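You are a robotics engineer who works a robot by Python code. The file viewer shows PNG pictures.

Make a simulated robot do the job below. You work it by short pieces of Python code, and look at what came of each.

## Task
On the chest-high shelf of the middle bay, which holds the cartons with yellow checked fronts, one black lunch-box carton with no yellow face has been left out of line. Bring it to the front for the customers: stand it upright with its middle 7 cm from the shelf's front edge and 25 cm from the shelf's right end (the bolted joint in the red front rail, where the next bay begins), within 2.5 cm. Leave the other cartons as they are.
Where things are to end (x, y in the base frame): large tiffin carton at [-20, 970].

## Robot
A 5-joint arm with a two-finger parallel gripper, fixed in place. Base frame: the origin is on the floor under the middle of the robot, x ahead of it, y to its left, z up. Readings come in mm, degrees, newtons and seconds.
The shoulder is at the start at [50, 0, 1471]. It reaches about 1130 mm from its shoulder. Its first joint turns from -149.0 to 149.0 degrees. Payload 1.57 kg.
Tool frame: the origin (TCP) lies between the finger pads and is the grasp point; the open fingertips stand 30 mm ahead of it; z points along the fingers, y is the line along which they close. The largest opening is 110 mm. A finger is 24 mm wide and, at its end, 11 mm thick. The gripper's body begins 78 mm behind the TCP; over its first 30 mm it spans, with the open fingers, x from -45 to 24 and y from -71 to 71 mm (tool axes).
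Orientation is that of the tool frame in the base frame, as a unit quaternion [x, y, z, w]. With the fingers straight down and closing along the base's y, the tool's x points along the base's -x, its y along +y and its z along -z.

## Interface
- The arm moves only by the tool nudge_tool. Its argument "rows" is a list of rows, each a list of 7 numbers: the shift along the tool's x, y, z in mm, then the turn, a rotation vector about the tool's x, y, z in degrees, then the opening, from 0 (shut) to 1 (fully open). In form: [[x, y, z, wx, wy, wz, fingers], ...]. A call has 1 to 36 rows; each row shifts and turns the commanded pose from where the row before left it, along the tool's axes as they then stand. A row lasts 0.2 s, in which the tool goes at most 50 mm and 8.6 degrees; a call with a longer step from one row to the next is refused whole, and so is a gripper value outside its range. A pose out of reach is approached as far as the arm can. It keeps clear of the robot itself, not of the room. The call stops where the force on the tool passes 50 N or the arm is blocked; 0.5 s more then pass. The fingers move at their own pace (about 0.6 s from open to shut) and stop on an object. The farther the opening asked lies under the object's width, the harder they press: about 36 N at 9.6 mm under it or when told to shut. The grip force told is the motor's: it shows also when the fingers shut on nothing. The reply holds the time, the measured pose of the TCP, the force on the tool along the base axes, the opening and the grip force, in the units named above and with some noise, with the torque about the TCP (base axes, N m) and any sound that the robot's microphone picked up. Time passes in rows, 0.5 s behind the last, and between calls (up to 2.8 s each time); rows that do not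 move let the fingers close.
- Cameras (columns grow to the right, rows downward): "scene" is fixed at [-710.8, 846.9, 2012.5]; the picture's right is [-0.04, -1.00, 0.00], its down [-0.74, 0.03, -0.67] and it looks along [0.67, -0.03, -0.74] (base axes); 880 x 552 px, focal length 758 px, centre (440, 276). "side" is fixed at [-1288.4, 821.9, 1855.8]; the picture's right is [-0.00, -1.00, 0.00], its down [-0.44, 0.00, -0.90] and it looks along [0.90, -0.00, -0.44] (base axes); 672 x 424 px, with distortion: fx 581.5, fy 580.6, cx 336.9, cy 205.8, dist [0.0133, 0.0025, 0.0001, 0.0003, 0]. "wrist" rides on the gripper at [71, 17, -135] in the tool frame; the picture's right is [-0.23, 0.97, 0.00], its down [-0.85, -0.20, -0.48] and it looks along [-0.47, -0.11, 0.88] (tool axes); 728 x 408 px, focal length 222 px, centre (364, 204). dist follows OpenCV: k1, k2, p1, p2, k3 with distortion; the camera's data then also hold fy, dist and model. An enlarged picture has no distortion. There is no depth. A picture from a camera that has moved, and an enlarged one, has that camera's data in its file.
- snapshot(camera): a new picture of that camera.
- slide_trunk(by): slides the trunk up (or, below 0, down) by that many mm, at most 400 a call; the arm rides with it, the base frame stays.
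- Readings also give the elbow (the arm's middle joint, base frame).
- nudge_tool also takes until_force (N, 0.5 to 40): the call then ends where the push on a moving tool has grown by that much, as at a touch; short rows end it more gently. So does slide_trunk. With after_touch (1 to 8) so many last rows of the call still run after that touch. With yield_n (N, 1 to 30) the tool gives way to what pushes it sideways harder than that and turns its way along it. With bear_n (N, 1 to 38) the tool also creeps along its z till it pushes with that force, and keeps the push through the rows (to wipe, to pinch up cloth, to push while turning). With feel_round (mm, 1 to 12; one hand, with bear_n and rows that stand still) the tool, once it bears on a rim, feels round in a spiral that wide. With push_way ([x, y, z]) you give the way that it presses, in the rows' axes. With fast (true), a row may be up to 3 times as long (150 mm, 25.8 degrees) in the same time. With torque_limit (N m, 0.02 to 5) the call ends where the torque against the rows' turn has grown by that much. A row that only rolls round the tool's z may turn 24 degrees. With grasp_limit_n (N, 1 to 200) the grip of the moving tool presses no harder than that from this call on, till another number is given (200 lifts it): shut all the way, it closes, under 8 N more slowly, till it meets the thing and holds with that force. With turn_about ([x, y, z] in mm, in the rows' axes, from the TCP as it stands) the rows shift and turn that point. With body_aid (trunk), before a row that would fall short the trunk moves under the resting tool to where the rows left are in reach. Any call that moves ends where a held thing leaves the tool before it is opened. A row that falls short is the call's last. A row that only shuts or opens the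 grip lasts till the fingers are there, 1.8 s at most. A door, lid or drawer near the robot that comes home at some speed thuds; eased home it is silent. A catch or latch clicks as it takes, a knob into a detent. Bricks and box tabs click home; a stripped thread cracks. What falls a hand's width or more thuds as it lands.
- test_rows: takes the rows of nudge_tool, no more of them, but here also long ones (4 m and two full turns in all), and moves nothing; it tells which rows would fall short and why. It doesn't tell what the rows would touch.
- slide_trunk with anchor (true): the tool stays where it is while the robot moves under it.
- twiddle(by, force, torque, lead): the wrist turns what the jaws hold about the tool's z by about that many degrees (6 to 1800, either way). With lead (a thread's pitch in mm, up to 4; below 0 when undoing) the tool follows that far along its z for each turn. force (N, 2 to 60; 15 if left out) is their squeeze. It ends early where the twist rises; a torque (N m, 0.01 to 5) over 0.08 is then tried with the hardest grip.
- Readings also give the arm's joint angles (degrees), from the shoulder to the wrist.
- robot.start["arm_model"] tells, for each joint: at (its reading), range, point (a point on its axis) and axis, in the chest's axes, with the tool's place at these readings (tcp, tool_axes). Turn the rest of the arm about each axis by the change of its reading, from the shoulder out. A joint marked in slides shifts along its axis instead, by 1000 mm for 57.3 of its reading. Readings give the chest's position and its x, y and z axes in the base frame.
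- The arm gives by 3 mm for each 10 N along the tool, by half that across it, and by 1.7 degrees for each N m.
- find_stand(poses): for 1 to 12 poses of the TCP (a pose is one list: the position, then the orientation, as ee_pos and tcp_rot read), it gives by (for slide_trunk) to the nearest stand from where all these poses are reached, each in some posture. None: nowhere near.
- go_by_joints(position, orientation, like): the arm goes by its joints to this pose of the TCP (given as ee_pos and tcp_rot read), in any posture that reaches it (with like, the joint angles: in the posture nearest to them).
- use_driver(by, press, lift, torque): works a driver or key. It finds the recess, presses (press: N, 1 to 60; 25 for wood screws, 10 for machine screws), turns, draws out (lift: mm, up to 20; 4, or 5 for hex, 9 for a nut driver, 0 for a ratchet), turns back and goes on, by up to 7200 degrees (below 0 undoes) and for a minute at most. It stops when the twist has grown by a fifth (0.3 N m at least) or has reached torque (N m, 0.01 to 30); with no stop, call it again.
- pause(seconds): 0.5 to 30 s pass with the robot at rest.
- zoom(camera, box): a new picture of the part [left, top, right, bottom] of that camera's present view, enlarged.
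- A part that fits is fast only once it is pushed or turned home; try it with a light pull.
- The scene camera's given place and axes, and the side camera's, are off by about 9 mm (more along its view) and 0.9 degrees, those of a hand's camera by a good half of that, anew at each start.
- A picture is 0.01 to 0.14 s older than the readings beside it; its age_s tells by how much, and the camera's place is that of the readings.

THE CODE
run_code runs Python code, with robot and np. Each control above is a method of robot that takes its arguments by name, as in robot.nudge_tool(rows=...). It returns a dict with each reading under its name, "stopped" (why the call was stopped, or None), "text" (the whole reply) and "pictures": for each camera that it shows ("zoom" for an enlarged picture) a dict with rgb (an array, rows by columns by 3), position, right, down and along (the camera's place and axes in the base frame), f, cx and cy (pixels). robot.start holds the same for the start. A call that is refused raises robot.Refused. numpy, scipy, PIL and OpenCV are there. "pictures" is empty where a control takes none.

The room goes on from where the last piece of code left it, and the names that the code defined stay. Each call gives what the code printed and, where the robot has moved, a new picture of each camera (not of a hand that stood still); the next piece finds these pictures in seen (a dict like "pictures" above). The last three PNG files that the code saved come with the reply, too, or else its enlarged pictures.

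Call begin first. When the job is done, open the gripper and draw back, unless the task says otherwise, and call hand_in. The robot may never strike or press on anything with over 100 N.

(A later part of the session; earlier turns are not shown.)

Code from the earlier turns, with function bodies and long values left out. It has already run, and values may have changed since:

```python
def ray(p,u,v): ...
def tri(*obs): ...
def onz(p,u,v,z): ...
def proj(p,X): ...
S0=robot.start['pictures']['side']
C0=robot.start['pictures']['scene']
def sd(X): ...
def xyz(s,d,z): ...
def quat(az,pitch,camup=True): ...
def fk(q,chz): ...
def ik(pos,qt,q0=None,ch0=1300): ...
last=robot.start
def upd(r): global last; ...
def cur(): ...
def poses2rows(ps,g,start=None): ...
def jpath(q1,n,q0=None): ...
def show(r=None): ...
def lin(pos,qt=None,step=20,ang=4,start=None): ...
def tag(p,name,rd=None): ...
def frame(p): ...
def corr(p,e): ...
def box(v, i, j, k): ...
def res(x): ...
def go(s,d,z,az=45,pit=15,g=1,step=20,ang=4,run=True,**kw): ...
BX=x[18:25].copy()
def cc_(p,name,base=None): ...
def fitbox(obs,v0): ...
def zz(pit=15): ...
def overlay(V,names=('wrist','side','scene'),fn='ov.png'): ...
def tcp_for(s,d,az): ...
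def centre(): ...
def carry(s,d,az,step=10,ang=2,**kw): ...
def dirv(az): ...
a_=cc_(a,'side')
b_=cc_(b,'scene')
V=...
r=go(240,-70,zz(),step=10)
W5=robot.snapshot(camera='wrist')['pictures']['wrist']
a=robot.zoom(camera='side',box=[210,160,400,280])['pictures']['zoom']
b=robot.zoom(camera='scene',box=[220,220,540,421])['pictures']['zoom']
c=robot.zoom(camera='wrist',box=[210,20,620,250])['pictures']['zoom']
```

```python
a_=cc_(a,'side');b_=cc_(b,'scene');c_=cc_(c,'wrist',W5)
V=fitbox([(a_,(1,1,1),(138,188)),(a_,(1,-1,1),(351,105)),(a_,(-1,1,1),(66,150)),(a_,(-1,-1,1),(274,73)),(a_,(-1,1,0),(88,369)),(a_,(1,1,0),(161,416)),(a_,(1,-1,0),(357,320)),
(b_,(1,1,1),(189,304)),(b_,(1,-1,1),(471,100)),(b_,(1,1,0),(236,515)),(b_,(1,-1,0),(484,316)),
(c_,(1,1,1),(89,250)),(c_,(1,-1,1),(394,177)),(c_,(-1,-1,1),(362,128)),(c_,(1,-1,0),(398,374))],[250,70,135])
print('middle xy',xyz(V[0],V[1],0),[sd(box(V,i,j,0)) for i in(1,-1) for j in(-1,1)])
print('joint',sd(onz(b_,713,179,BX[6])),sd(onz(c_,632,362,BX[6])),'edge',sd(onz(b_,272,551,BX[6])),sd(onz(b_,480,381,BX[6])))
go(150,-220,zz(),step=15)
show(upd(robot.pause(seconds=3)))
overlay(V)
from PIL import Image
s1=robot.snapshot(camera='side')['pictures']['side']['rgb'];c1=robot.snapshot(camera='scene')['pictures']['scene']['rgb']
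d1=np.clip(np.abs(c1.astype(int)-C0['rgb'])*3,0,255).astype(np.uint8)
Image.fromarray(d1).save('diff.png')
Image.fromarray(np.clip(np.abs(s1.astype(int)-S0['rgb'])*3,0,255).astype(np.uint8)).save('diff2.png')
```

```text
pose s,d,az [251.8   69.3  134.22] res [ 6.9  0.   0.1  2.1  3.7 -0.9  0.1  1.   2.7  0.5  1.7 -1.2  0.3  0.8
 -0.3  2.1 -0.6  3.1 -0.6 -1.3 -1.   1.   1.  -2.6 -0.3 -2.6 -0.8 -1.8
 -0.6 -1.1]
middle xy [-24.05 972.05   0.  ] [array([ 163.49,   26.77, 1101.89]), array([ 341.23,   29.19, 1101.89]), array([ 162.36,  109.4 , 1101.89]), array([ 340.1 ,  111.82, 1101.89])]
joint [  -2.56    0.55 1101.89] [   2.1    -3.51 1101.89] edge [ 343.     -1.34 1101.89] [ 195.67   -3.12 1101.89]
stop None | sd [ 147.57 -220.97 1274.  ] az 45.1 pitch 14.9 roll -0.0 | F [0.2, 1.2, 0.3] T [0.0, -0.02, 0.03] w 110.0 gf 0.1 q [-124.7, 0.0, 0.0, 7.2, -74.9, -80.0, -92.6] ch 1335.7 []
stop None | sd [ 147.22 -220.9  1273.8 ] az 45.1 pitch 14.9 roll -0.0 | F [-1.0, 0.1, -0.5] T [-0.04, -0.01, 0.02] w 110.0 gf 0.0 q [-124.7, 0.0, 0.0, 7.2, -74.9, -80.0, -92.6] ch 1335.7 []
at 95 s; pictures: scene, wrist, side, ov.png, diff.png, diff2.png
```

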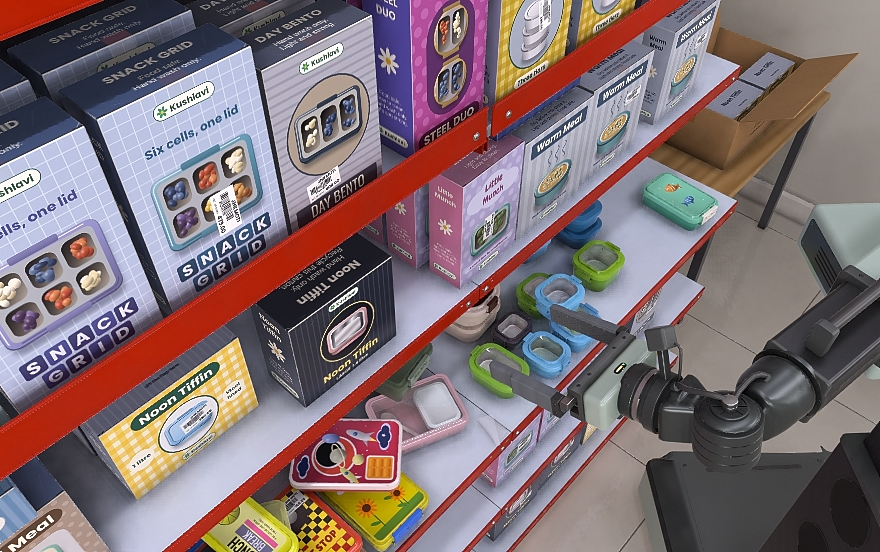

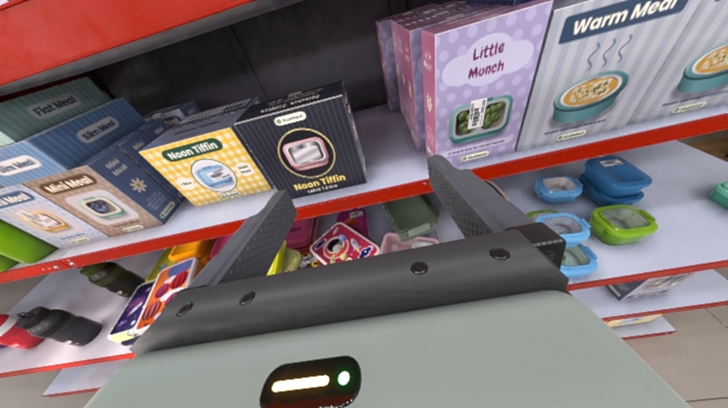

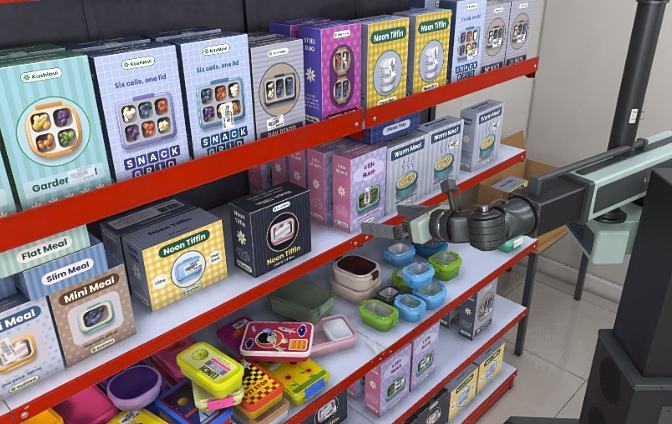

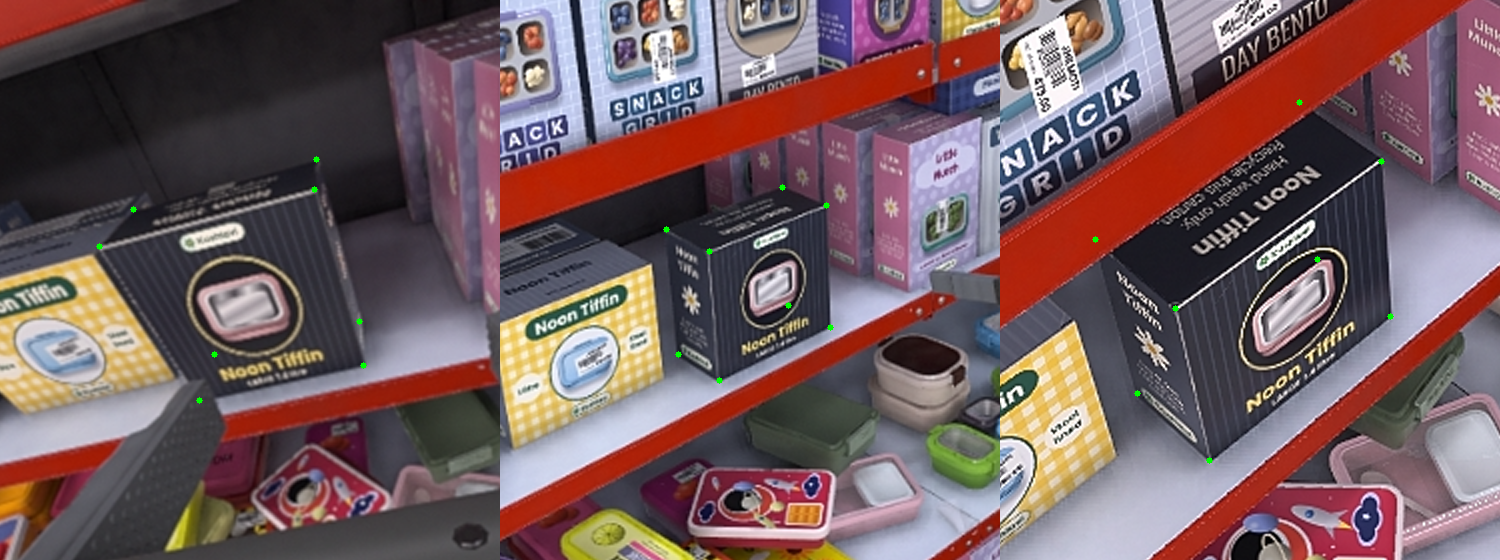

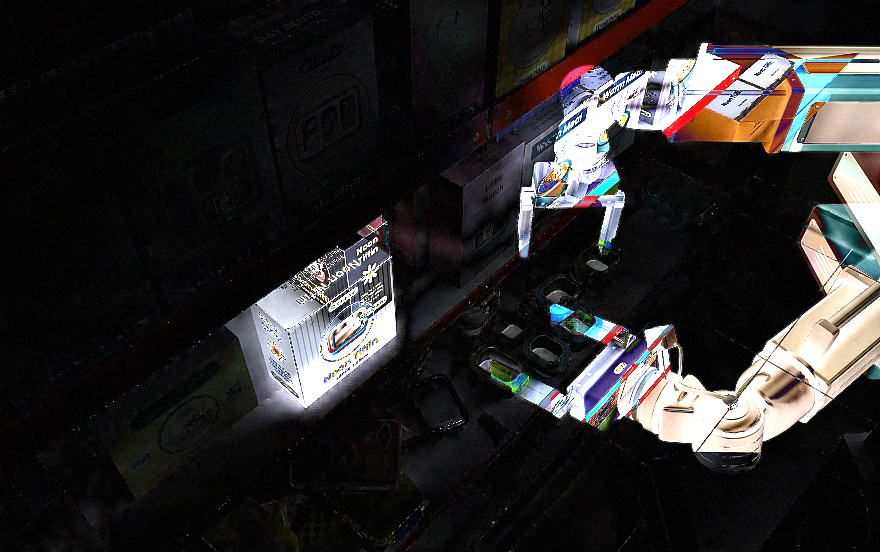

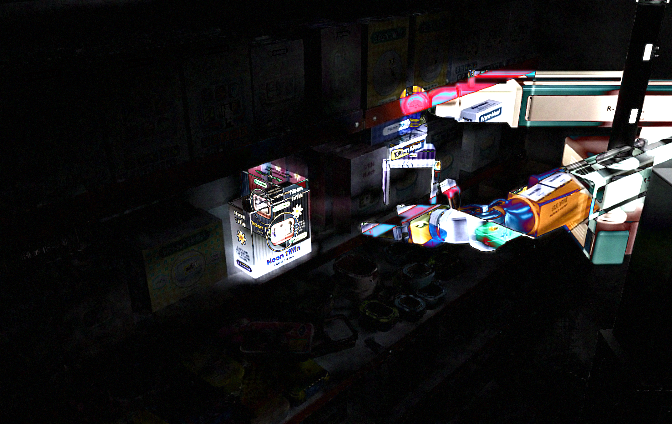

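Request:
hand_in()

```text
Handed in.
```

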